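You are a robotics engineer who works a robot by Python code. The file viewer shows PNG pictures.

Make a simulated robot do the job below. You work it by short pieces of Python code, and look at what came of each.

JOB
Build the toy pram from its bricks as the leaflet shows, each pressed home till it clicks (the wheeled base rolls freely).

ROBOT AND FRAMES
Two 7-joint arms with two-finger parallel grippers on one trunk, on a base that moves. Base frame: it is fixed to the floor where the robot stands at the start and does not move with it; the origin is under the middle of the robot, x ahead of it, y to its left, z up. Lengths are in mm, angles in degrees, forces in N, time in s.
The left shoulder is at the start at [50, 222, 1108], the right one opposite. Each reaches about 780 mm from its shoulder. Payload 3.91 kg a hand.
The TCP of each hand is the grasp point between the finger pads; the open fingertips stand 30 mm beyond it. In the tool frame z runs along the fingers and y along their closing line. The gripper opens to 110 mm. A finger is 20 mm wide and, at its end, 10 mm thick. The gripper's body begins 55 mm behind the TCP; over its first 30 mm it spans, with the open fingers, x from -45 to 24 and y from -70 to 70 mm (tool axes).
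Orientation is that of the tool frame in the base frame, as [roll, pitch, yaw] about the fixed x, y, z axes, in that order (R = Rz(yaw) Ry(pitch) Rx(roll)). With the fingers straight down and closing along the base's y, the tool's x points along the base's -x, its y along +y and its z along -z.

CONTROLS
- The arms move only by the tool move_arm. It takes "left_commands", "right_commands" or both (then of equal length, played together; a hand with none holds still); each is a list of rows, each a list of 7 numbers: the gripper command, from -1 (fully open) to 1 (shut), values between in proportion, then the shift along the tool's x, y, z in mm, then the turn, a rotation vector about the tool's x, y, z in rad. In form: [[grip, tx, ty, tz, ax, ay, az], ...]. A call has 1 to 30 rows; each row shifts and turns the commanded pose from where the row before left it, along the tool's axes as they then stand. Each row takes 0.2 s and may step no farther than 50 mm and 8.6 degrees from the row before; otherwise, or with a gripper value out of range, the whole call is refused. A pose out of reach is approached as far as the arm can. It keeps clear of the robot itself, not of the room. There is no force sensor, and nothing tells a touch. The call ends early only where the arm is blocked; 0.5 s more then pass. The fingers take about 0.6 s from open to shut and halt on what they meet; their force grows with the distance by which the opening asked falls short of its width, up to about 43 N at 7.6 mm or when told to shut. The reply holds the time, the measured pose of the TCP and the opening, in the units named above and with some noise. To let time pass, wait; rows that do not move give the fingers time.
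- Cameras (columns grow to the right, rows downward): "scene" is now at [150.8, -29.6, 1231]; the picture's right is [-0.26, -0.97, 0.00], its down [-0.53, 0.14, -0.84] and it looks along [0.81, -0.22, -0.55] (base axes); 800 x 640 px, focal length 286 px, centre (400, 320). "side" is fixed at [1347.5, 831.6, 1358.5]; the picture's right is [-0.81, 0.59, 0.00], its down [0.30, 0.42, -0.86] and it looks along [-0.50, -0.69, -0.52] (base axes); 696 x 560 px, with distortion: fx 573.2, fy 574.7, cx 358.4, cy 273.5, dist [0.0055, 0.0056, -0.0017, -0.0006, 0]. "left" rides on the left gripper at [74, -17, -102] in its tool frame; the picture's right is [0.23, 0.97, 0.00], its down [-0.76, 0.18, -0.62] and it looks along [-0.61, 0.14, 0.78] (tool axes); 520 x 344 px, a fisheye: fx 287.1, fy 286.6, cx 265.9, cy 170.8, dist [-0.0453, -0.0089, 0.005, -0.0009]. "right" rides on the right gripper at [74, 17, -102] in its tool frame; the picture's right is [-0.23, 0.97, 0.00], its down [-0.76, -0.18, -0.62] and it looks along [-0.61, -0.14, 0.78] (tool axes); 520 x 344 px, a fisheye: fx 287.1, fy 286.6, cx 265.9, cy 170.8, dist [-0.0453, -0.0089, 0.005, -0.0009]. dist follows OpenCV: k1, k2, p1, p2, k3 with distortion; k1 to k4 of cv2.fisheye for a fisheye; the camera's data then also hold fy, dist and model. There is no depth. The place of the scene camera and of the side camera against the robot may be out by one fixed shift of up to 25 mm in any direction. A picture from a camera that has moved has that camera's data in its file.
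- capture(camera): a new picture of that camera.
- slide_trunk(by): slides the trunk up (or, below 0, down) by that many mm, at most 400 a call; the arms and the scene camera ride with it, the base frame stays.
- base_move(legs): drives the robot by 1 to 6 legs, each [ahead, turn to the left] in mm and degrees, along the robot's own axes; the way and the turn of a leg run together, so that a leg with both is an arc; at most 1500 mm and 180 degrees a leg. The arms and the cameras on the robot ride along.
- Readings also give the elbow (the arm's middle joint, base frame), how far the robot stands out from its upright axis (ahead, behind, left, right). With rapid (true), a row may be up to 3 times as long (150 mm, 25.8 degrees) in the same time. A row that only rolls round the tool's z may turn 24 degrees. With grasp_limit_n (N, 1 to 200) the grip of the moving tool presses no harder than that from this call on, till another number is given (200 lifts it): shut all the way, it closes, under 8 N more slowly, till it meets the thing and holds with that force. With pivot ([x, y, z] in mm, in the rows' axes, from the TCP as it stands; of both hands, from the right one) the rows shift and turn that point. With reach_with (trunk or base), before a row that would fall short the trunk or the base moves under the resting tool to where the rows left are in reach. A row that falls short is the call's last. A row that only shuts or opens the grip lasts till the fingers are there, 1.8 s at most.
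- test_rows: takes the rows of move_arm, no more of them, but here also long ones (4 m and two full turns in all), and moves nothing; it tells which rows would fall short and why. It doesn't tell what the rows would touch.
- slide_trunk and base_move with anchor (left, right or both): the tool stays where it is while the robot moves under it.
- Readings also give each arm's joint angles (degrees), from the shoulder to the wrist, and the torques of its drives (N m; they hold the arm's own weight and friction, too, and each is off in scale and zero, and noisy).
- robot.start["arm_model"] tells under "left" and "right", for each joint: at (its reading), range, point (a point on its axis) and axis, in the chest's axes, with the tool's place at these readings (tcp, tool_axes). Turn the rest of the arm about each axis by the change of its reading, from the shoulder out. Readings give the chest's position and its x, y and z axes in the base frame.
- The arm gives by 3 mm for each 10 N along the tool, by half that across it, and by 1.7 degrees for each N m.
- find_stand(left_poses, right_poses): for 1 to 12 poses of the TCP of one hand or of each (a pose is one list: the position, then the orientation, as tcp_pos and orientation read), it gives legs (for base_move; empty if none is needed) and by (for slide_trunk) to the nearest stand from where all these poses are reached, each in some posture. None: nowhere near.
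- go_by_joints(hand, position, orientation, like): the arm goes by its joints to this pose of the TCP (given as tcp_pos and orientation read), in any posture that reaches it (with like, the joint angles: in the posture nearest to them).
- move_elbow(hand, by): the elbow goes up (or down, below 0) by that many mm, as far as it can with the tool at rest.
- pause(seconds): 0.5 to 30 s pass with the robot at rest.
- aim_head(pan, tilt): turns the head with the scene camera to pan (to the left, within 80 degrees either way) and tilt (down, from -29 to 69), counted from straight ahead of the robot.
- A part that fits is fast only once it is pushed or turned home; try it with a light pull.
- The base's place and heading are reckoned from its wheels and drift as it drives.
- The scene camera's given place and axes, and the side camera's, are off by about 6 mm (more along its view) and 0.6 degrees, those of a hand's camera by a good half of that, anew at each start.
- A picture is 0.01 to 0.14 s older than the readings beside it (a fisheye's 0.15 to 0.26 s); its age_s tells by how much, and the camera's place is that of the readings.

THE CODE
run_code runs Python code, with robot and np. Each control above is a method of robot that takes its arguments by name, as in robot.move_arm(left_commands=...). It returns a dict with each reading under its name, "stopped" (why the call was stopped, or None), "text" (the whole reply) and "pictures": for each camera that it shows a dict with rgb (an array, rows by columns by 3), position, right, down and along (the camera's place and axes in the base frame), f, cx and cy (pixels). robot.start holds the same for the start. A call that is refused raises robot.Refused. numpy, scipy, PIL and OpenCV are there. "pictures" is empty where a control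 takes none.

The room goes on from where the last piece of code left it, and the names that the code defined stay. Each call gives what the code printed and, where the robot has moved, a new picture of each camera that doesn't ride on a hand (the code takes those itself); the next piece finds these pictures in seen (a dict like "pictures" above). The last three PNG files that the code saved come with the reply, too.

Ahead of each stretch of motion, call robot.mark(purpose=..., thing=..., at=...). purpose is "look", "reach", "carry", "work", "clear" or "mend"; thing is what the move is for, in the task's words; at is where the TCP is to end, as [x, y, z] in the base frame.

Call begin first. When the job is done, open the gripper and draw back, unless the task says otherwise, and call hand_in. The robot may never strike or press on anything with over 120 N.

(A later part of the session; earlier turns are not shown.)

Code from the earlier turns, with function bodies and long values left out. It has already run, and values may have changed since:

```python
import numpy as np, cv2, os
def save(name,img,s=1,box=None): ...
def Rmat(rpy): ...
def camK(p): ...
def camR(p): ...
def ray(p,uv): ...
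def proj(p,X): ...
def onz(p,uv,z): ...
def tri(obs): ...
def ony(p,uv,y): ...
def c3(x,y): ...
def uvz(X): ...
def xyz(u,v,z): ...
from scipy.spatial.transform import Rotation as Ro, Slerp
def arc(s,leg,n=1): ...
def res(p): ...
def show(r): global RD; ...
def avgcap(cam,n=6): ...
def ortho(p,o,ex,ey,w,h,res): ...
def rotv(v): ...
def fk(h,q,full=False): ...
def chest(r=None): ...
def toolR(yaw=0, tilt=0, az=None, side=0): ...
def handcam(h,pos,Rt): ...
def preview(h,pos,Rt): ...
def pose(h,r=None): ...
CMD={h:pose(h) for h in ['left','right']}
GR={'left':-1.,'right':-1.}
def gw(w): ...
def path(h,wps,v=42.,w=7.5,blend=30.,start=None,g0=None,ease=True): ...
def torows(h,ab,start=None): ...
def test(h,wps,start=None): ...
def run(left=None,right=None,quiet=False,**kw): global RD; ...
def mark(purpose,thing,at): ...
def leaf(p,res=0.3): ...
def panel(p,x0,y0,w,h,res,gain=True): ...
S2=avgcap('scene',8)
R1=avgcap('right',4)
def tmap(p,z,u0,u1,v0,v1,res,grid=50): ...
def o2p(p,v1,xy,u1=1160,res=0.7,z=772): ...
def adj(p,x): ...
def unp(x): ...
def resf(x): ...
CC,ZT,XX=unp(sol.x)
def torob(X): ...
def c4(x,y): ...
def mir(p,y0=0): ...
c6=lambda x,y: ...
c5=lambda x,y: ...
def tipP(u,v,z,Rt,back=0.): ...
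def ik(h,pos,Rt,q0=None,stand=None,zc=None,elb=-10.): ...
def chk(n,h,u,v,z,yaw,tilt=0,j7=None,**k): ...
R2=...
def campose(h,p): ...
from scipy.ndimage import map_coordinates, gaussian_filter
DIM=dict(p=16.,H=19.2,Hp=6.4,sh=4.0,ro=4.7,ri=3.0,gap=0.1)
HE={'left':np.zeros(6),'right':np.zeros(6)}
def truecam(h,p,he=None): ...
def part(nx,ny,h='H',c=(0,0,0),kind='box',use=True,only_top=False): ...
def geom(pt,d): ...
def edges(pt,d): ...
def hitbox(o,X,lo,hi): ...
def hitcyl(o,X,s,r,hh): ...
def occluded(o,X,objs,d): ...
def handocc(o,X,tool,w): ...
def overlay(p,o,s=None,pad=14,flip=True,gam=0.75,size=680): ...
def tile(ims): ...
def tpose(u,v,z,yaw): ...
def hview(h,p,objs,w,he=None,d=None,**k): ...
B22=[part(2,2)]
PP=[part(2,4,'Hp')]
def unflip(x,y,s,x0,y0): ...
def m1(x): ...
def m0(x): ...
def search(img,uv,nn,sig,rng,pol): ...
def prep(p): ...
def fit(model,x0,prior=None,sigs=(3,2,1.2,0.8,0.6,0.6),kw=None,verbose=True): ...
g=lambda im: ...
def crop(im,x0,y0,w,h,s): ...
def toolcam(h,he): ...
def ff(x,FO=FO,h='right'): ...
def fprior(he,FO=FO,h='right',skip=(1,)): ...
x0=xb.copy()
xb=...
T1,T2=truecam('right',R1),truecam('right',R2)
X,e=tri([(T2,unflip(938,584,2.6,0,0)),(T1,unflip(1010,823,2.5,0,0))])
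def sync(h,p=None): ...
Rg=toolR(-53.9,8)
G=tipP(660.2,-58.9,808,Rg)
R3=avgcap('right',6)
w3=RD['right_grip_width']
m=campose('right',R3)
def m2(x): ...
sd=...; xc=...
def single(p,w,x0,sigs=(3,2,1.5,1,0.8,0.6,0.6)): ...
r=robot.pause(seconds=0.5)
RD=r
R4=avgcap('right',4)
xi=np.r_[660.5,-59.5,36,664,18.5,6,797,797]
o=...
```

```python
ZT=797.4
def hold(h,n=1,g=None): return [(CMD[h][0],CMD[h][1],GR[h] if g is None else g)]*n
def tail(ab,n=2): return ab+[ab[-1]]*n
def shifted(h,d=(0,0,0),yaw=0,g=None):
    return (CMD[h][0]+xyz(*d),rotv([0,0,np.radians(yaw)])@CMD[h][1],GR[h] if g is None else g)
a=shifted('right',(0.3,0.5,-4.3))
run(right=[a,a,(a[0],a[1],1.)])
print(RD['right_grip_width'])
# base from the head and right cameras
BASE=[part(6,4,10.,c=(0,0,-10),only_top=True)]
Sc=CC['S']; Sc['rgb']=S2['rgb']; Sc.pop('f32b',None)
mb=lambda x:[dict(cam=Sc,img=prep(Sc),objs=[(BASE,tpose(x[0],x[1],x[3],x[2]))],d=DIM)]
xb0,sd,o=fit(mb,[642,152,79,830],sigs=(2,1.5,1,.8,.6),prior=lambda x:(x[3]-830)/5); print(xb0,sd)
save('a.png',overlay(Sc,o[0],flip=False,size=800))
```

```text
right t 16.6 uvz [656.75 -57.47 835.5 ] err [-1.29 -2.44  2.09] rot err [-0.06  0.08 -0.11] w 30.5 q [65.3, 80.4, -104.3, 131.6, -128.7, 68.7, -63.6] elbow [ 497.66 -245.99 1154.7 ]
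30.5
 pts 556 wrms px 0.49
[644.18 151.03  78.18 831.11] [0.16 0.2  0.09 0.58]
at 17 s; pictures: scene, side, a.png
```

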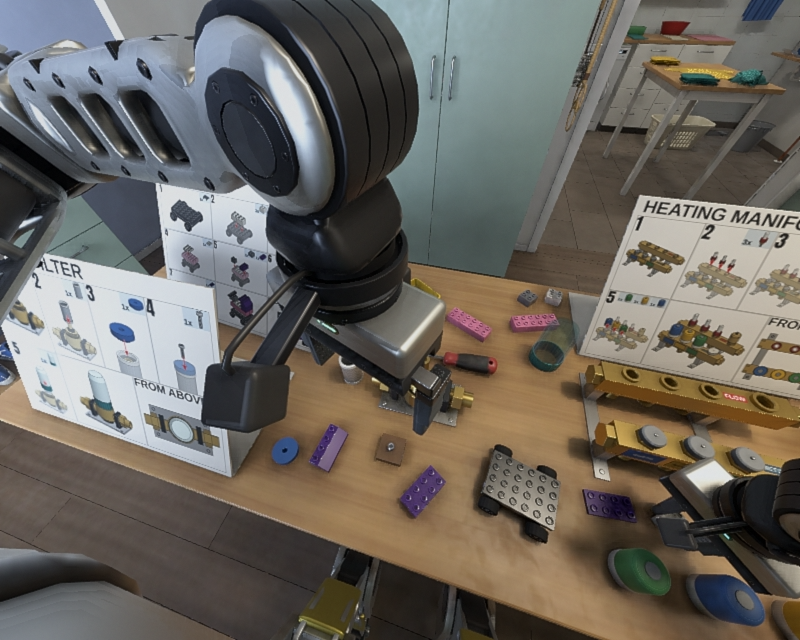

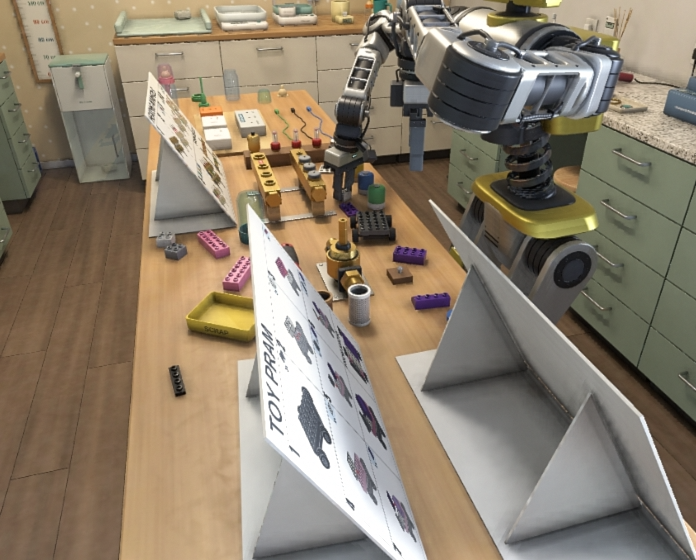

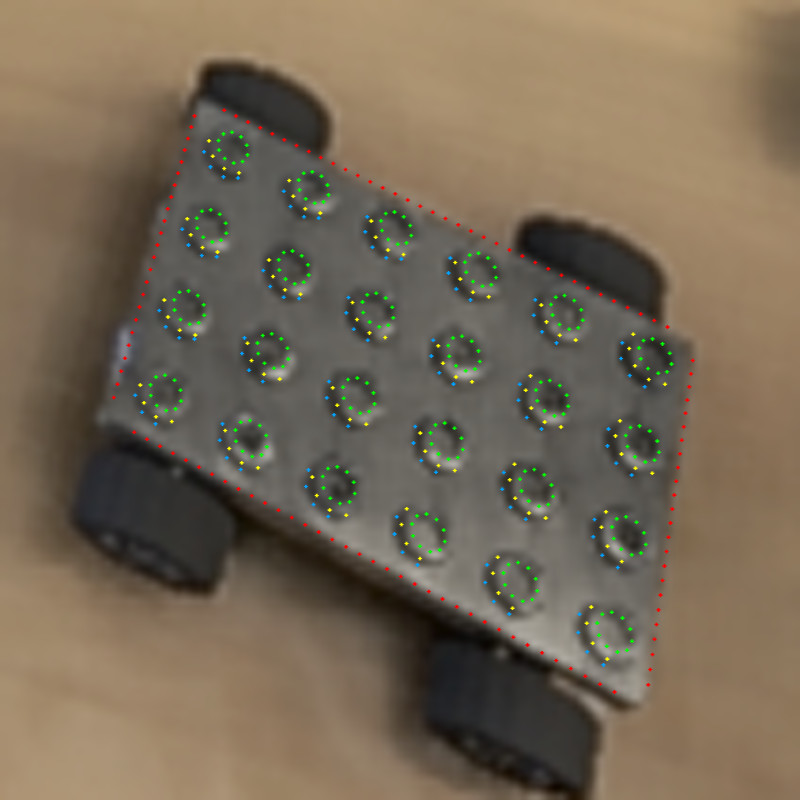

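```python
def inv(T): return (-T[1].T@T[0],T[1].T)
def mul(A,B): return (A[0]+A[1]@B[0],A[1]@B[1])
def tr(x,y,z,yaw=0): return (np.array([x,y,z],float),rotv([0,0,np.radians(yaw)]))
PR=np.array([644.2,151.0,831.1,78.2])   # pram: u,v,deck z,yaw
# piece frame: origin at middle of its underside, axes as the pram's
IH=mul(inv(pose('right')),tpose(659.7,-59.2,ZT,36.2+90)); print(IH)
def target(slot,IH,up=0.,pr=None):
    pr=PR if pr is None else pr
    return mul(mul(tpose(*pr),tr(slot[0],slot[1],slot[2]+up)),inv(IH))
slot=(-16,0,0)
T=target(slot,IH,30); print(uvz(T[0]),Ro.from_matrix(T[1]).as_euler('xyz',degrees=True))
up=shifted('right',(0,4,72))
Rw=[up,(xyz(652,70,915),toolR(-85,8),None),(T[0],T[1],None)]
Lw=[(xyz(628,445,1075),toolR(-20,0),None)]
r=test('right',Rw); r2=test('left',Lw)
if 'every row' in r['text'] and 'every row' in r2['text']:
    mark('carry','first light grey brick',target(slot,IH)[0])
    run(right=tail(path('right',Rw)),left=path('left',Lw))
    R5=avgcap('right',4); save('a.png',R5['rgb'][::-1,::-1].copy(),2.6)
```

```text
(array([ 2.2 ,  1.43, 38.16]), array([[ 0.99, -0.  , -0.14],
       [-0.  , -1.  , -0.  ],
       [-0.14,  0.  , -0.99]]))
[640.24 138.69 899.2 ] [-179.9    8.    58.5]
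every row is in reach
every row is in reach
left t 19.4 uvz [ 630.55  445.22 1074.5 ] err [ 2.55  0.22 -0.5 ] rot err [-0.06  0.13  0.  ] w 110.2 q [95.3, 56.8, -73.7, 143.8, 108.8, -99.6, 68.5] elbow [ 606.    728.15 1209.8 ]
right t 19.4 uvz [641.78 136.99 898.9 ] err [ 1.54 -1.7  -0.3 ] rot err [ 0.22  0.06 -0.11] w 30.5 q [68.1, 39.1, -92.8, 134.1, -111.1, 97.2, 18.3] elbow [ 663.84 -127.2  1095.7 ]
at 19 s; pictures: scene, side, a.png
```

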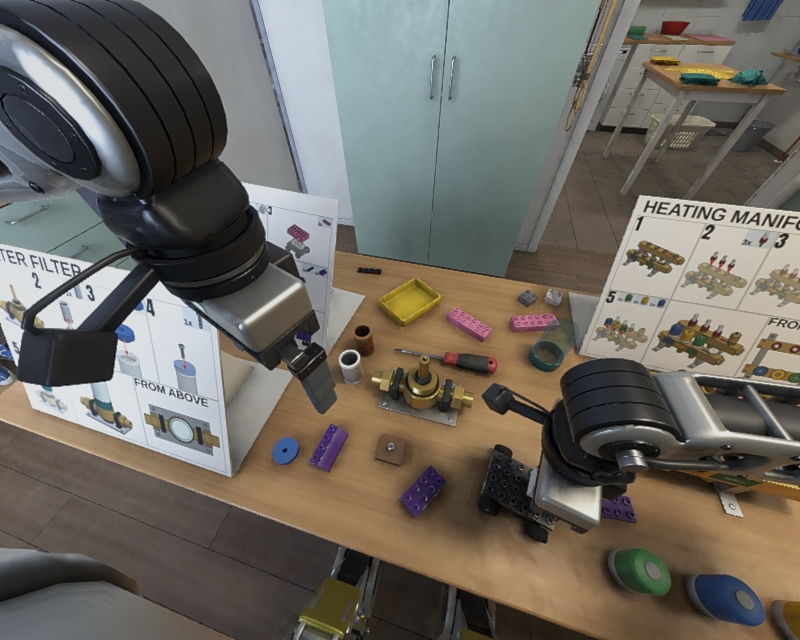

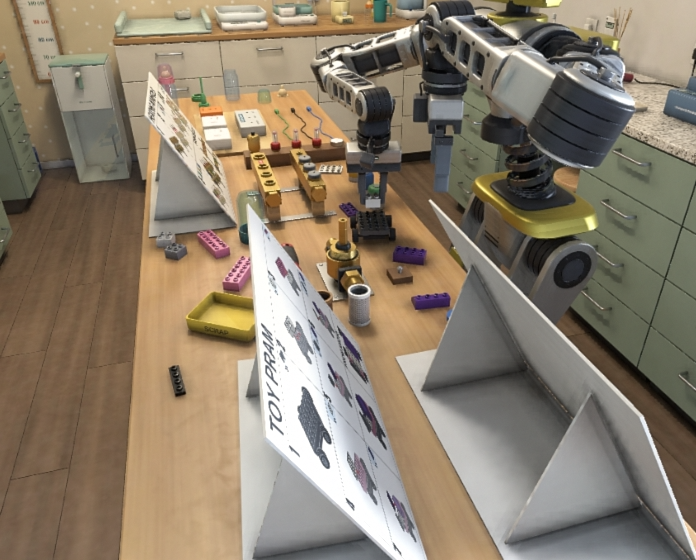

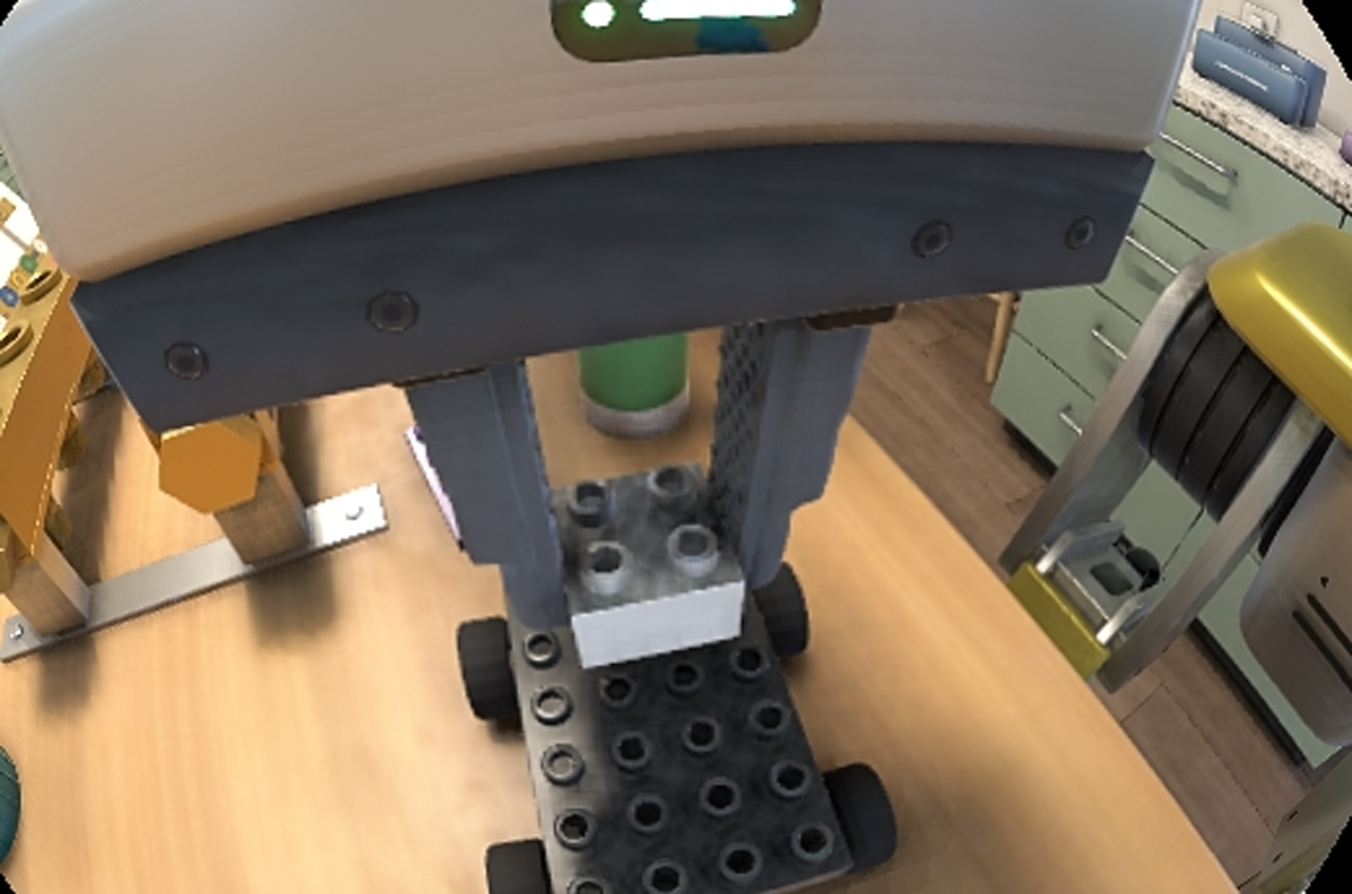

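```python
def prep(p):
    if 'f32c' not in p: p['f32c']=(p['rgb'].astype(np.float32)+3)**0.55*14
    return p['f32c']
def ihadj(IH,x):
    # x: shift in piece axes (3), turn in piece axes (3, deg)
    return mul(IH,(np.array(x[:3]),rotv(np.radians(x[3:6]))))
def measure(h,p,w,built,held,IH,pr0,zsd=1.0,sigs=(3,2,1.5,1,0.8,0.6,0.6),ihsd=(3,3,2,0.5,0.7,0.7),name='a.png',kw=None,xysd=10):
    tool=campose(h,p)
    def mm(x):
        objs=[(built,tpose(*x[:4]))]
        if held: objs.append((held,mul(tool,ihadj(IH,x[4:]))))
        return [hview(h,p,objs,w)]
    x0=np.r_[pr0,np.zeros(6)]
    x,sd,o=fit(mm,x0,sigs=sigs,kw=kw,prior=lambda x:np.r_[(x[:4]-pr0)/[xysd,xysd,zsd,5],x[4:]/ihsd])
    print('pram',x[:4],'sd',sd[:4]); 
    IH2=ihadj(IH,x[4:]) if held else None
    if held:
        print('in hand adj',x[4:],'sd',sd[4:],'-> pos',IH2[0])
        rel=mul(inv(tpose(*x[:4])),mul(tool,IH2)); print('piece in pram frame',rel[0],np.degrees(Ro.from_matrix(rel[1]).as_rotvec()))
    if name: save(name,overlay(p,o[0],size=1000,pad=12,gam=0.6))
    return x[:4],IH2
pr,IH2=measure('right',R5,30.5,BASE,B22,IH,PR,zsd=5,sigs=(5,4,3,2,1.5,1,.8,.6,.6))
```

```text
pts 480 wrms px 0.43
pram [644.69 147.05 830.29  78.18] sd [0.04 0.06 0.15 0.06]
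in hand adj [-0.94  1.72 -0.    0.28 -0.16 -0.31] sd [0.37 0.17 0.37 0.41 0.32 0.3 ] -> pos [ 1.27 -0.28 38.3 ]
piece in pram frame [-16.22   1.59  30.3 ] [ 0.4  -0.42 -0.37]
at 19 s; pictures: a.png
```

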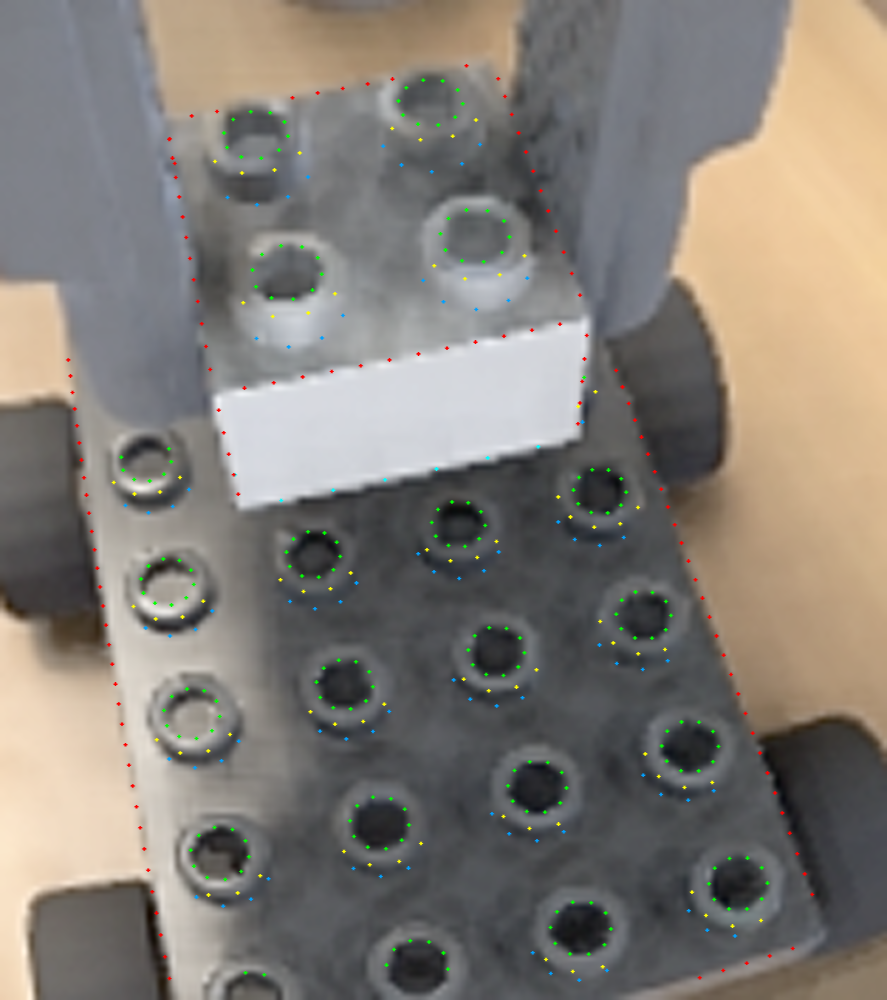

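```python
KW=np.array([1,0.6,0.6,0.8,0.15,0.1])
PR=pr.copy(); IH=IH2
sync('right',R5)
T=target(slot,IH,7)
run(right=tail(path('right',[(T[0],T[1],None)],v=12),3))
R6=avgcap('right',4)
pr,IH2=measure('right',R6,30.5,BASE,B22,IH,PR,zsd=2)
print(uvz(campose('right',R6)[0]-T[0]), RD['right_joint torques'], RD['chest position'])
```

```text
right settled [641.05 135.22 898.71] off [ 0.8  -3.47 -0.49] [ 0.28  0.06 -0.08]
right t 20.8 uvz [643.54 135.92 876.6 ] err [1.13 0.47 1.22] rot err [ 0.02  0.29 -0.2 ] w 30.5 q [65.9, 38.5, -95.2, 131.8, -115.1, 95.6, 17.5] elbow [ 658.02 -123.64 1084.2 ]
 pts 450 wrms px 0.42
pram [645.12 147.16 830.71  78.41] sd [0.04 0.06 0.12 0.07]
in hand adj [ 0.24 -0.08  0.21  0.04 -0.2  -0.15] sd [0.31 0.15 0.33 0.36 0.29 0.27] -> pos [ 1.47 -0.2  38.06]
piece in pram frame [-16.01   0.2    8.46] [ 0.33 -0.18 -0.64]
[ 0.39 -0.12  1.67] [8.17, 1.09, 5.04, 2.78, -0.08, 0.21, -0.02] [446.5, 121.4, 1186.4]
at 21 s; pictures: scene, side, a.png
```

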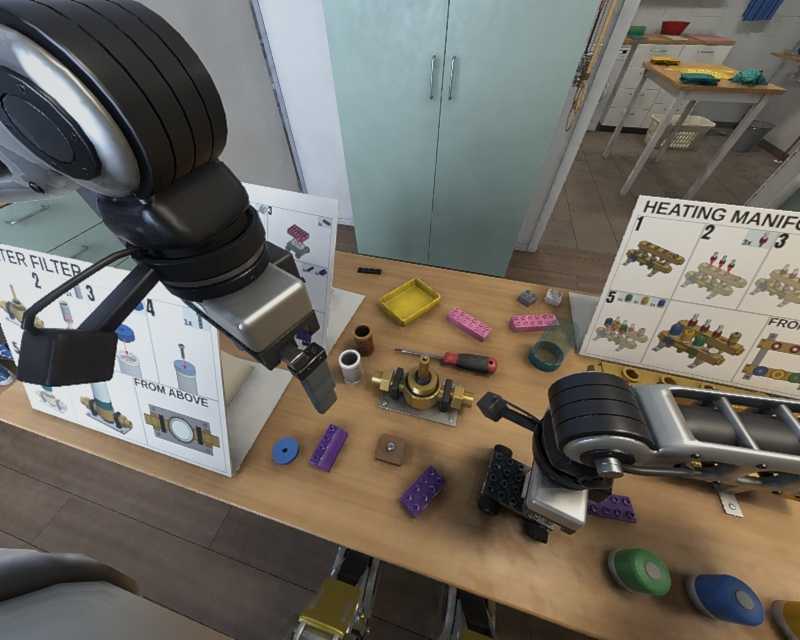

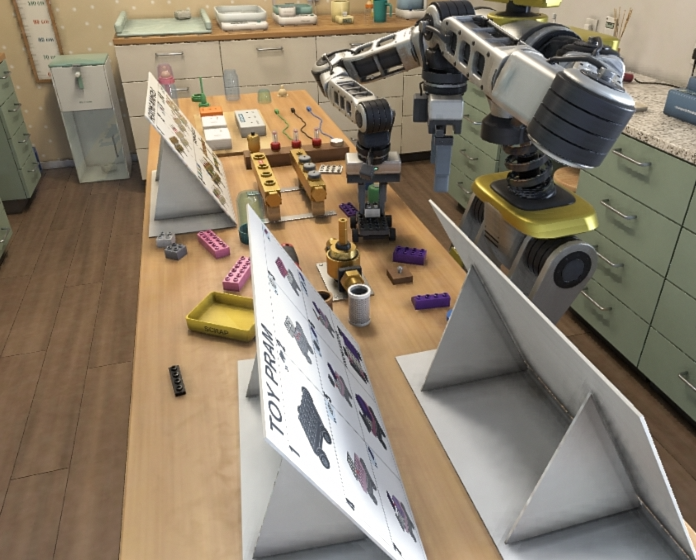

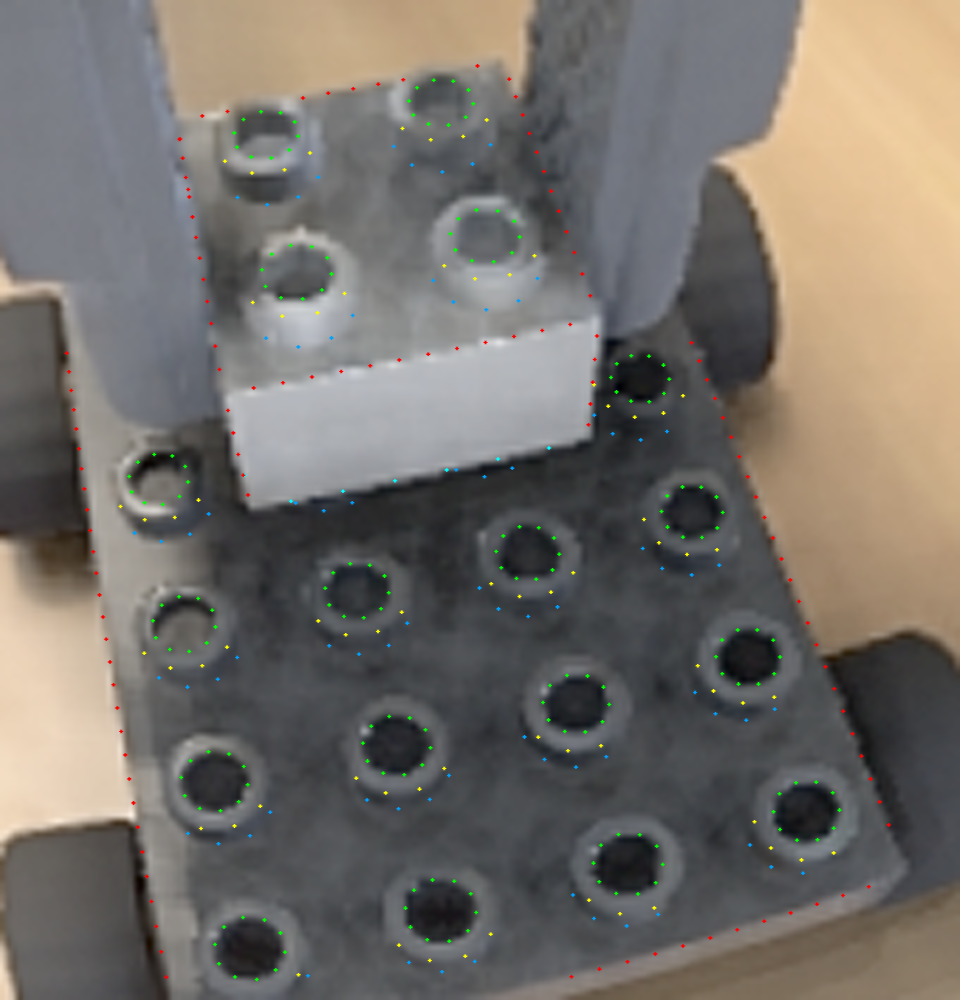

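```python
PR=pr.copy(); IH=IH2
def force(h,r,r0):
    q=r[h+'_joint angles']; p,Rr,pts,ax=fk(h,q,True); J=np.cross(ax,(p-pts)/1000.)
    dt=np.array(r[h+'_joint torques'])-np.array(r0[h+'_joint torques'])
    F_=np.linalg.lstsq(J,dt,rcond=None)[0]; return uvz(np.array(r['chest axes']).T@F_),dt
r0=RD; z0=r0['right_tcp_pos'][2]
mark('work','first light grey brick',target(slot,IH)[0])
tot=0
for i,dz in enumerate([6,3,3,3]):
    a=shifted('right',(0.15,0,-dz),yaw=0.4) if i==0 else shifted('right',(0,0,-dz)); tot+=dz
    r=run(right=[a,a]); print('cmd',tot,'moved %.2f'%(z0-r['right_tcp_pos'][2]),'F',*force('right',r,r0),r['chest position'])
    if r['stopped']: break
R7=avgcap('right',4)
pr,IH2=measure('right',R7,30.5,BASE,B22,IH,PR,zsd=2)
```

```text
right t 21.4 uvz [644.02 137.57 870.7 ] err [1.45 2.12 1.32] rot err [-0.63  0.11 -0.15] w 30.5 q [65.5, 37.8, -96.0, 131.1, -116.1, 95.6, 17.3] elbow [ 660.49 -122.24 1081.7 ]
cmd 6 moved 5.90 F [ 0.89  1.33 -1.88] [ 0.02 -0.45 -0.07 -0.48  0.   -0.16 -0.04] [446.5, 121.5, 1186.5]
right t 22.0 uvz [642.49 138.3  870.5 ] err [-0.08  2.85  4.12] rot err [-0.44  0.07 -0.15] w 30.5 q [65.4, 37.7, -95.9, 130.9, -116.1, 95.5, 17.2] elbow [ 660.49 -122.24 1081.7 ]
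cmd 9 moved 6.10 F [  1.91   0.32 -10.88] [-1.64  0.45 -1.68 -1.9  -0.23 -0.33 -0.03] [446.1, 121.8, 1186.6]
right t 22.7 uvz [642.64 138.46 870.5 ] err [0.08 3.01 7.12] rot err [-0.44  0.07 -0.15] w 30.5 q [65.4, 37.7, -95.9, 130.9, -116.0, 95.5, 17.1] elbow [ 660.49 -122.24 1081.7 ]
cmd 12 moved 6.10 F [  1.33   0.69 -16.11] [-2.71  0.27 -3.12 -2.28 -0.41 -0.41  0.04] [445.8, 121.3, 1186.8]
right t 23.2 uvz [643.81 138.77 871.4 ] err [ 1.24  3.32 11.02] rot err [-0.36 -0.04 -0.14] w 30.5 q [65.3, 37.6, -95.9, 130.8, -116.2, 95.5, 17.1] elbow [ 659.67 -120.83 1079.7 ]
cmd 15 moved 5.20 F [  0.57   1.48 -26.24] [-5.47  0.65 -4.73 -3.23 -0.38 -0.98 -0.03] [445.6, 121.6, 1187.1]
 pts 430 wrms px 0.61
pram [644.86 145.52 829.79  78.41] sd [0.04 0.09 0.13 0.09]
in hand adj [-0.18 -0.01 -0.08 -0.1   0.22 -0.08] sd [0.34 0.14 0.34 0.36 0.3  0.26] -> pos [ 1.31 -0.2  38.17]
piece in pram frame [-11.03   0.61   3.  ] [-0.17  0.36 -0.12]
at 23 s; pictures: scene, side, a.png
```

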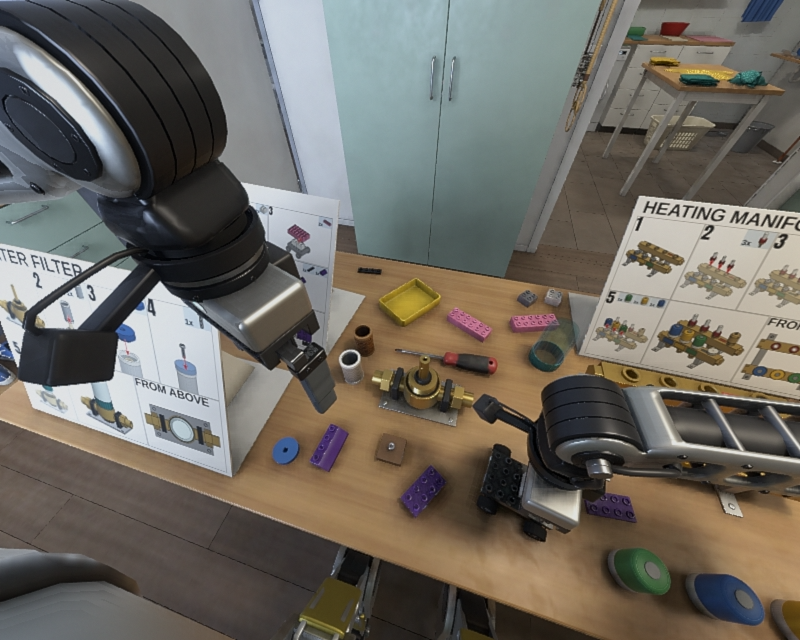

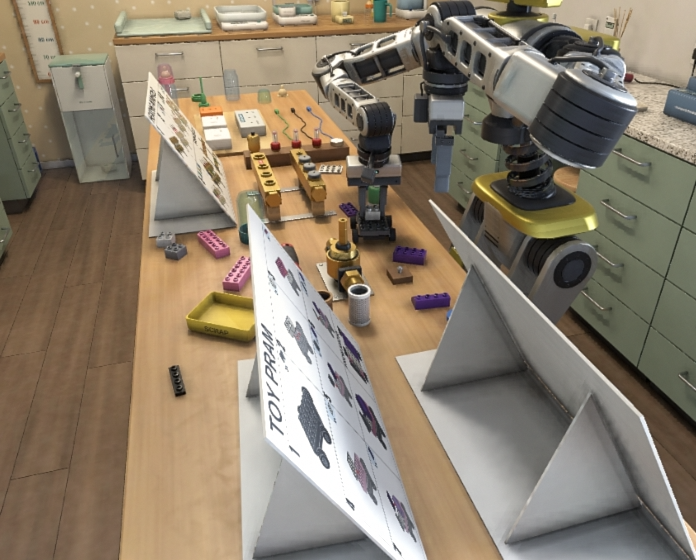

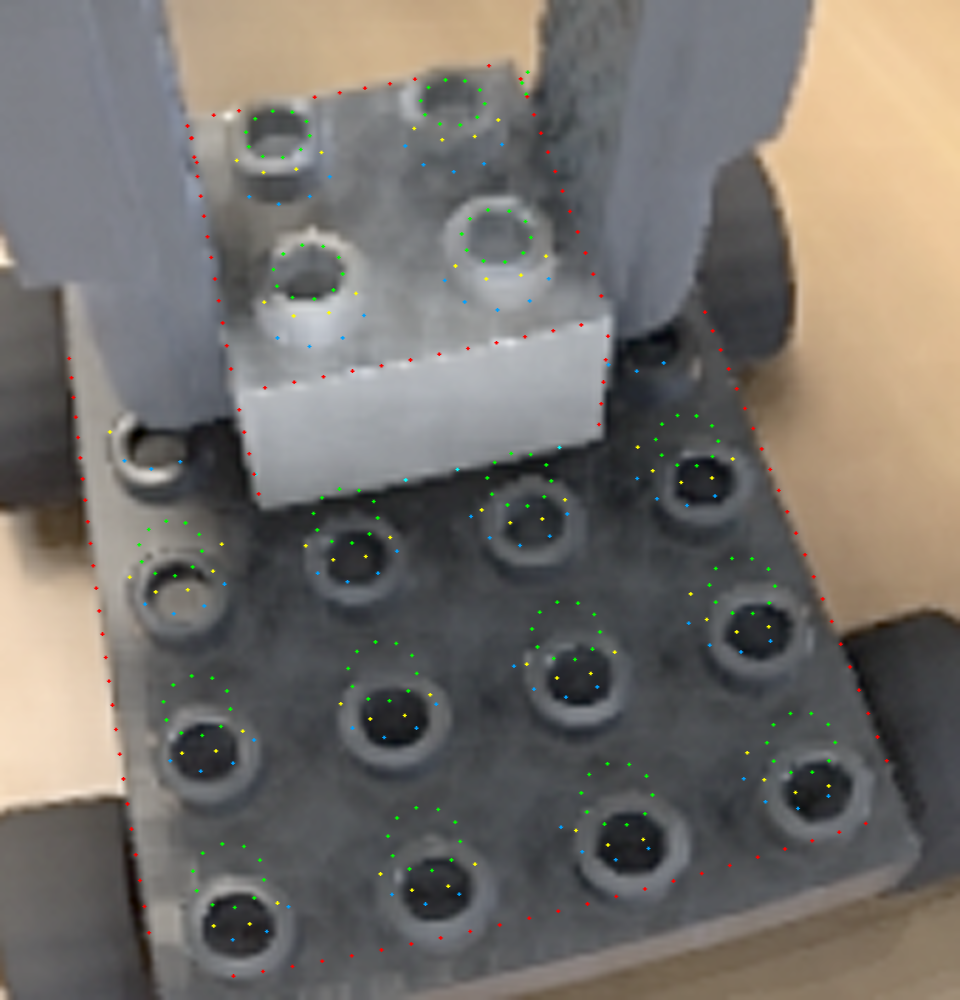

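```python
def grads(p):
    if 'G' not in p:
        im=gaussian_filter(prep(p),(0.8,0.8,0)); p['G']=(np.gradient(im,axis=1),np.gradient(im,axis=0))
    return p['G']
def coarse(cam,p,parts,x0,others=[],tool=None,w=None,rng=(7,7,0,0),step=(0.75,0.75,1,1.5)):
    """grid search over u,v,z,yaw of an object"""
    T0=tpose(*x0); E=[edges(pt,DIM) for pt in parts if pt['use']]
    Xl,Tl,K,O=[np.concatenate([e[i] for e in E]) for i in range(4)]
    X=Xl@T0[1].T+T0[0]; o=cam['position']; ok=~occluded(o,X,[(parts,T0)]+others,DIM)&(K<=3)
    if tool is not None: ok&=~handocc(o,X,tool,w)
    uv=proj(cam,X); hh,ww=p['rgb'].shape[:2]; ok&=(uv[:,0]>2)&(uv[:,1]>2)&(uv[:,0]<ww-3)&(uv[:,1]<hh-3)
    Xl,Tl,K,O,X,uv=Xl[ok],Tl[ok],K[ok],O[ok],X[ok],uv[ok]
    tt=proj(cam,X+0.2*Tl@T0[1].T)-uv; tt/=np.linalg.norm(tt,axis=1)[:,None]; nn=np.c_[-tt[:,1],tt[:,0]]
    pol=np.sign(((proj(cam,X+0.2*O@T0[1].T)-uv)*nn).sum(1))*(K==3); gx,gy=grads(p)
    J=[]
    for k in range(4):
        x=np.array(x0,float);x[k]+=0.5;T1=tpose(*x);J.append((proj(cam,Xl@T1[1].T+T1[0])-uv)/0.5)
    J=np.array(J); ax=[np.arange(-r_,r_+1e-6,s_) if r_>0 else np.array([0.]) for r_,s_ in zip(rng,step)]
    Gd=np.stack(np.meshgrid(*ax,indexing='ij'),-1).reshape(-1,4); sc=np.zeros(len(Gd))
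    for i in range(0,len(Gd),500):
        q=uv[None]+np.einsum('gk,knd->gnd',Gd[i:i+500],J); ix=np.clip(q[...,0].round().astype(int),0,ww-1); iy=np.clip(q[...,1].round().astype(int),0,hh-1)
        G_=gx[iy,ix]*nn[None,:,0,None]+gy[iy,ix]*nn[None,:,1,None]
        g_=np.where(pol[None]!=0,G_.sum(-1)*pol[None]/1.73,np.linalg.norm(G_,axis=-1))
        sc[i:i+500]=(np.tanh(g_/10)*KW[K][None]).mean(1)
    b=sc.argmax(); return np.array(x0)+Gd[b],sc[b]
_measure=measure
def measure(h,p,w,built,held,IH,pr0,rng=(7,7,0,3),sigs=(2,1.5,1,0.8,0.6,0.6),**k):
    tool=campose(h,p); oth=[(held,mul(tool,IH))] if held else []
    x,sc=coarse(truecam(h,p),p,built,pr0,oth,tool,w,rng); print('coarse',x,'score %.2f'%sc)
    return _measure(h,p,w,built,held,IH,x,sigs=sigs,**k)
pr,IH2=measure('right',R7,30.5,BASE,B22,IH,PR,zsd=2)
```

```text
coarse [645.62 150.66 830.71  78.41] score 0.78
 pts 440 wrms px 0.42
pram [645.74 149.96 829.69  78.36] sd [0.03 0.05 0.11 0.07]
in hand adj [ 0.02 -0.02  0.07 -0.09  0.07 -0.08] sd [0.32 0.13 0.33 0.35 0.28 0.26] -> pos [ 1.48 -0.18 37.99]
piece in pram frame [-15.36   0.55   3.25] [-0.16  0.21 -0.08]
at 23 s; pictures: a.png
```

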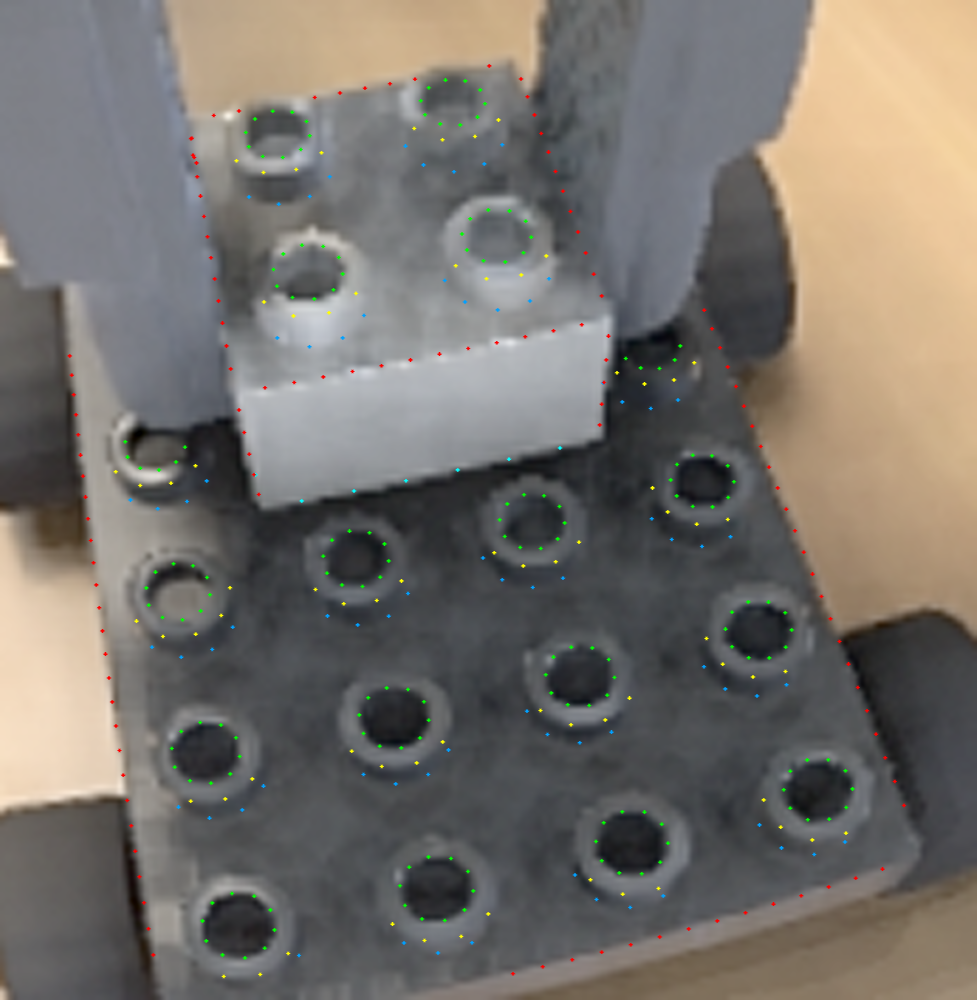

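```python
for i,dz in enumerate([3,3,3]):
    a=shifted('right',(0,0,-dz)); tot+=dz
    r=run(right=[a,a]); mv=z0-r['right_tcp_pos'][2]; print('cmd',tot,'moved %.2f'%mv,'F',*force('right',r,r0),r['chest position'])
    if r['stopped'] or mv>7.5: break
R8=avgcap('right',4)
pr,IH2=measure('right',R8,30.5,BASE,B22,IH,pr,zsd=2)
```

```text
right t 23.7 uvz [643.9 138.8 871.4] err [ 1.33  3.35 14.02] rot err [-0.34  0.05 -0.05] w 30.5 q [65.3, 37.6, -95.9, 130.7, -116.2, 95.5, 16.9] elbow [ 662.16 -121.86 1081.4 ]
cmd 18 moved 5.20 F [  1.21   2.19 -33.06] [-6.64  0.55 -5.97 -4.19 -0.61 -1.09  0.01] [445.5, 122.4, 1187.5]
right t 24.2 uvz [644.83 140.08 870.7 ] err [ 2.26  4.63 16.32] rot err [-0.36 -0.04  0.06] w 30.5 q [65.3, 37.5, -95.8, 130.6, -116.2, 95.5, 16.9] elbow [ 661.47 -120.51 1080.8 ]
cmd 21 moved 5.90 F [  2.22   2.27 -42.83] [-8.13  0.69 -8.03 -5.76 -0.71 -1.16  0.01] [445.3, 122.6, 1187.5]
right t 24.7 uvz [642.93 139.73 870.2 ] err [ 0.37  4.28 18.82] rot err [-0.08 -0.2   0.08] w 30.5 q [65.2, 37.5, -95.9, 130.6, -116.5, 95.3, 16.8] elbow [ 658.75 -122.43 1083.4 ]
cmd 24 moved 6.40 F [  2.5   -0.35 -51.6 ] [-10.11   2.42  -9.99  -6.82  -1.13  -1.42   0.02] [445.0, 123.2, 1187.7]
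coarse [646.99 149.71 829.69  78.36] score 0.82
 pts 441 wrms px 0.42
pram [647.2  149.87 829.81  78.5 ] sd [0.03 0.05 0.11 0.07]
in hand adj [ 0.03 -0.12  0.21 -0.28  0.19  0.15] sd [0.29 0.13 0.29 0.37 0.29 0.26] -> pos [ 1.47 -0.08 37.85]
piece in pram frame [-15.34   0.44   3.2 ] [-0.53  0.07  0.28]
at 25 s; pictures: scene, side, a.png
```

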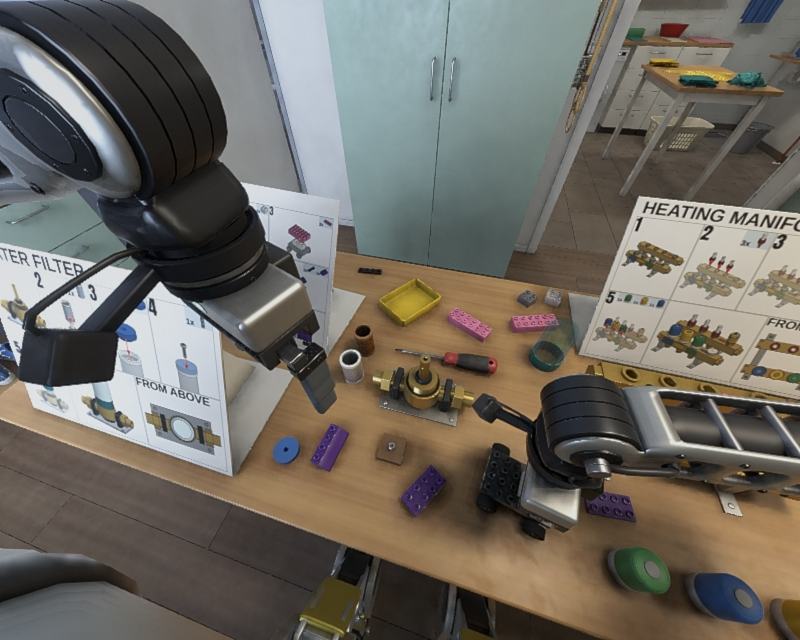

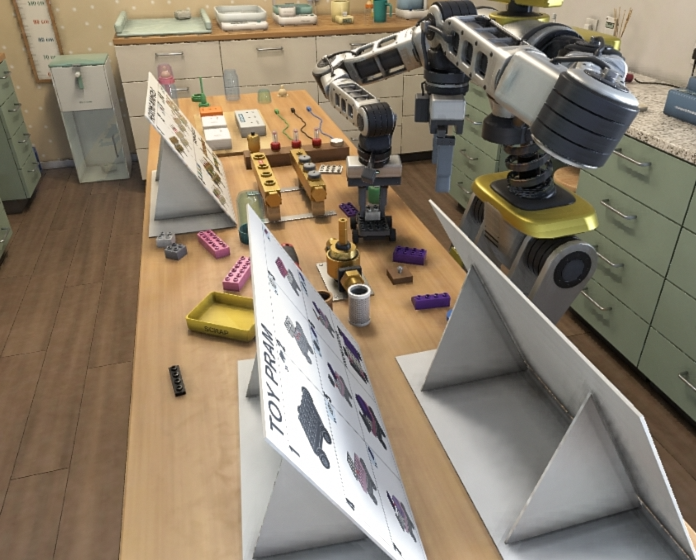

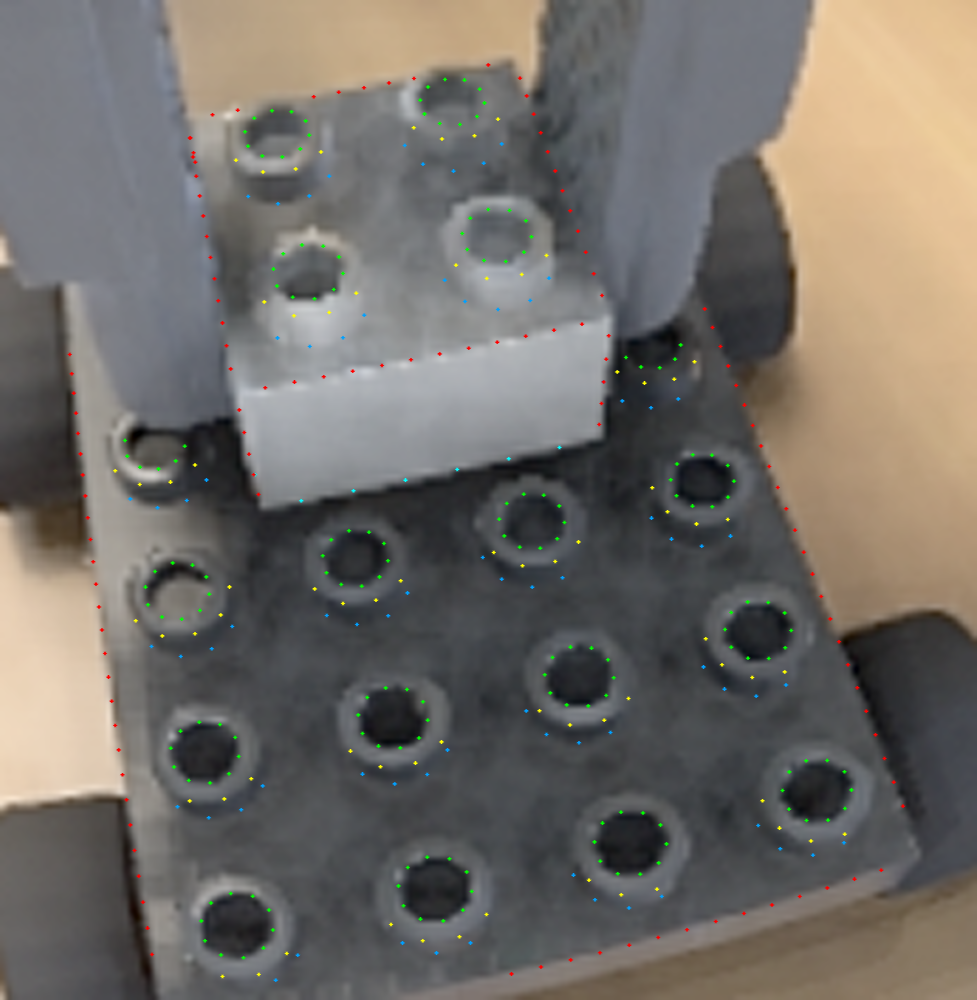

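```python
def pshift(h,dx=0,dy=0,dz=0,yaw=0,g=None,about=None):
    Rp=tpose(*PR)[1]; p,Rr=CMD[h]; Q=rotv([0,0,np.radians(yaw)])
    c=p if about is None else about
    return (c+Q@(p-c)+Rp@np.array([dx,dy,dz],float),Q@Rr,GR[h] if g is None else g)
PR=pr.copy()
mark('mend','first light grey brick',target(slot,IH)[0])
run(right=[pshift('right',0,0,9),pshift('right',0,0,17),pshift('right',0,0,21.5)]+[pshift('right',0,0,22.5)]*3)
R9=avgcap('right',4)
pr,IH2=measure('right',R9,30.5,BASE,B22,IH,PR,zsd=2); print(uvz(campose('right',R9)[0]))
```

```text
right t 26.0 uvz [643.22 136.54 875.8 ] err [0.65 1.09 1.92] rot err [-0.32  0.15 -0.17] w 30.5 q [65.7, 38.2, -95.4, 131.9, -115.5, 96.1, 17.4] elbow [ 656.88 -121.92 1083.1 ]
coarse [646.2  146.62 829.81  78.5 ] score 0.76
 pts 452 wrms px 0.44
pram [646.27 146.94 830.63  78.28] sd [0.04 0.05 0.11 0.06]
in hand adj [ 0.11 -0.04  0.35 -0.09  0.19  0.11] sd [0.29 0.13 0.31 0.34 0.27 0.25] -> pos [ 1.53 -0.17 37.7 ]
piece in pram frame [-16.17   0.88   7.79] [-0.19  0.33  0.07]
[642.89 135.27 875.93]
at 26 s; pictures: scene, side, a.png
```

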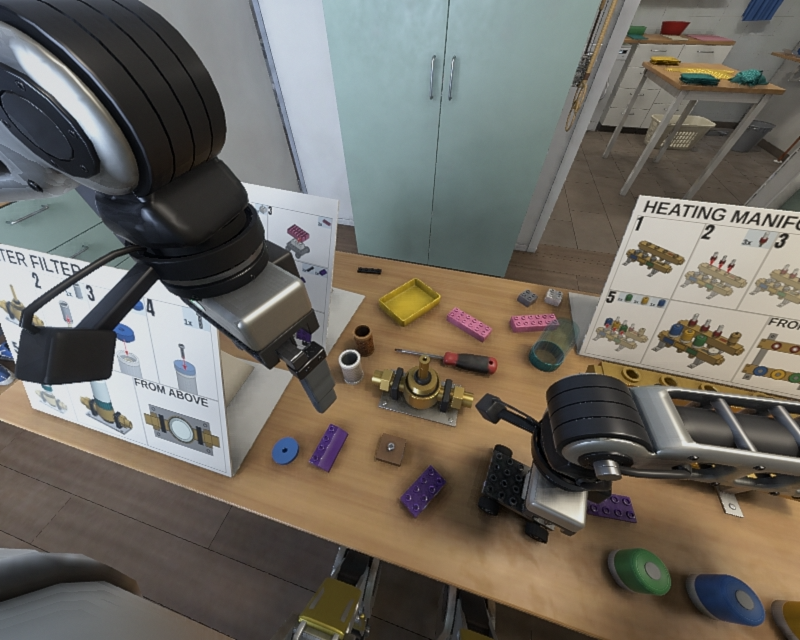

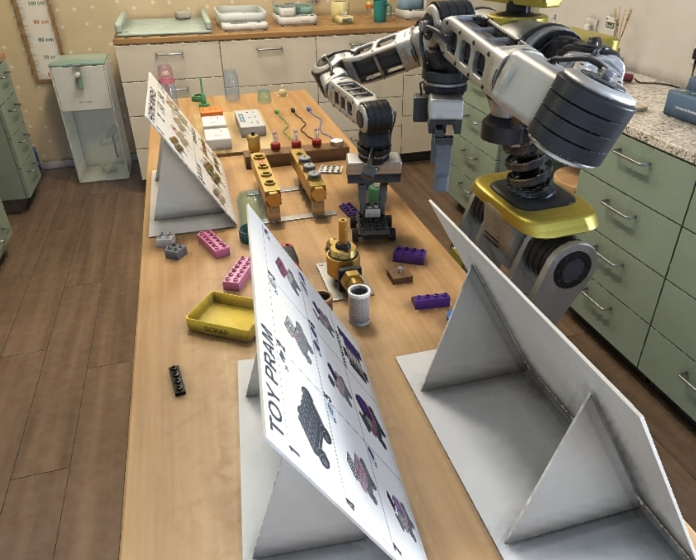

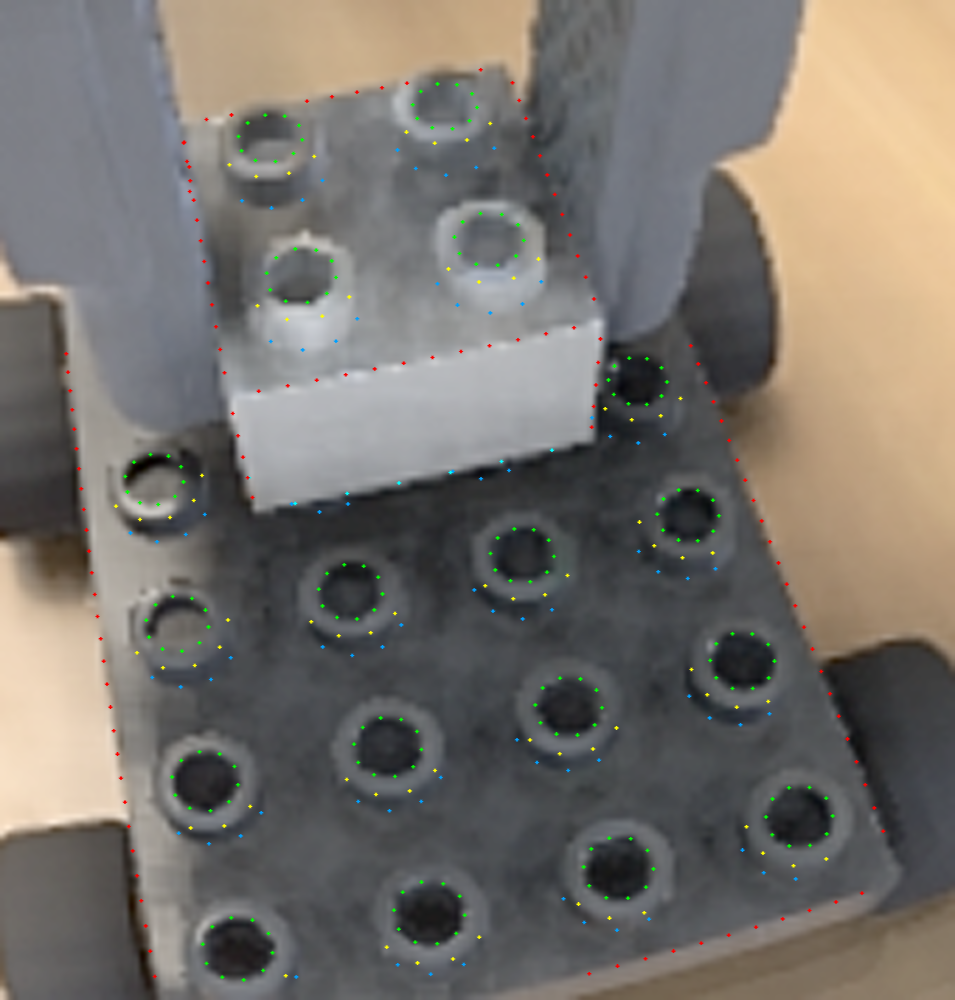

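```python
views=[R5,R6,R7,R8,R9]
prs=[[644.69,147.05,830.29,78.18],[645.12,147.16,830.71,78.41],[645.74,149.96,829.69,78.36],[647.2,149.87,829.81,78.5],[646.27,146.94,830.63,78.28]]
IHr=IH2
def mh(x,vs=views):
    d=dict(DIM,gap=x[6],sh=x[7],ri=x[8],H=x[9])
    return [hview('right',p,[(B22,mul(campose('right',p),ihadj(IHr,x[:6])))],30.5,d=d) for p in vs]
for vs in ([R5,R6],[R7,R8],[R9],views):
    x,sd,o=fit(lambda x:mh(x,vs),np.r_[np.zeros(6),0.2,4.2,2.9,19.2],prior=lambda x:np.r_[x[:6]/[3,3,3,.3,.3,.5],(x[9]-19.2)/0.05],sigs=(1,.8,.6),kw=[1,1,0.8,1,0,0],verbose=False); print(x,'\n  sd',sd)
for p,q in zip(views,prs):
    mm=lambda x:[hview('right',p,[(BASE,tpose(*x[:4])),([part(2,2,use=False)],mul(campose('right',p),IHr))],30.5,d=dict(DIM,gap=x[4],sh=x[5],ri=x[6]))]
    x,sd,o=fit(mm,np.r_[q,0.2,4.2,2.9],sigs=(1,.8,.6),kw=[1,0,0,1,0,0],verbose=False); print(x,'sd',sd)
def mt(x,p):
    d=dict(DIM,gap=x[8],sh=x[9],ri=x[10])
    return [hview('right',p,[(B22,tpose(x[0],x[1],x[6],x[2])),(PP,tpose(x[3],x[4],x[7],x[5]))],54,d=d)]
for p in (R2,R4):
    x,sd,o=fit(lambda x:mt(x,p),np.r_[660,-59.2,36.1,663.5,19.2,6.1,797.3,797,0.2,4.2,2.9],sigs=(1.5,1,.8,.6),kw=[1,0,0.5,1,0,0],verbose=False); print(x,'\n  sd',sd)
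```

```text
[ 1.39 -0.19  1.54  0.01 -0.03 -0.09  0.51  4.17  2.88 19.21] 
  sd [0.41 0.1  0.52 0.22 0.17 0.18 0.08 0.09 0.04 0.05]
[ 1.21 -0.3   1.42 -0.31 -0.04 -0.02  0.43  4.04  2.84 19.21] 
  sd [0.39 0.11 0.48 0.27 0.17 0.18 0.08 0.09 0.04 0.05]
[ 0.94 -0.17  1.18 -0.03 -0.02  0.04  0.36  4.11  2.82 19.2 ] 
  sd [0.51 0.12 0.64 0.24 0.21 0.22 0.11 0.14 0.06 0.05]
[ 1.21 -0.25  1.4  -0.17 -0.02 -0.03  0.44  4.1   2.85 19.22] 
  sd [0.25 0.07 0.33 0.18 0.12 0.12 0.05 0.06 0.03 0.06]
[644.74 147.14 830.85  78.23   0.32   3.85   2.8 ] sd [0.04 0.08 0.35 0.06 0.07 0.28 0.03]
[645.18 147.31 831.59  78.34   0.37   3.64   2.82] sd [0.04 0.06 0.21 0.06 0.05 0.16 0.02]
[645.76 150.09 830.35  78.28   0.33   3.76   2.82] sd [0.04 0.07 0.21 0.06 0.05 0.14 0.02]
[647.2  149.97 830.38  78.43   0.3    3.76   2.82] sd [0.04 0.07 0.22 0.06 0.05 0.15 0.02]
[646.31 147.1  831.31  78.22   0.35   3.87   2.81] sd [0.04 0.07 0.22 0.06 0.05 0.17 0.02]
[660.   -58.67  36.13 664.1   18.95   6.   799.04 796.5    0.29   3.91
   2.85] 
  sd [0.28 0.48 0.23 0.32 0.17 0.25 0.92 0.98 0.08 0.15 0.04]
[659.59 -58.92  36.21 662.97  19.55   6.15 797.67 797.51   0.25   4.06
   2.9 ] 
  sd [0.17 0.32 0.19 0.21 0.09 0.19 0.46 0.51 0.06 0.11 0.03]
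at 26 s; pictures: none, as the robot has not moved
```

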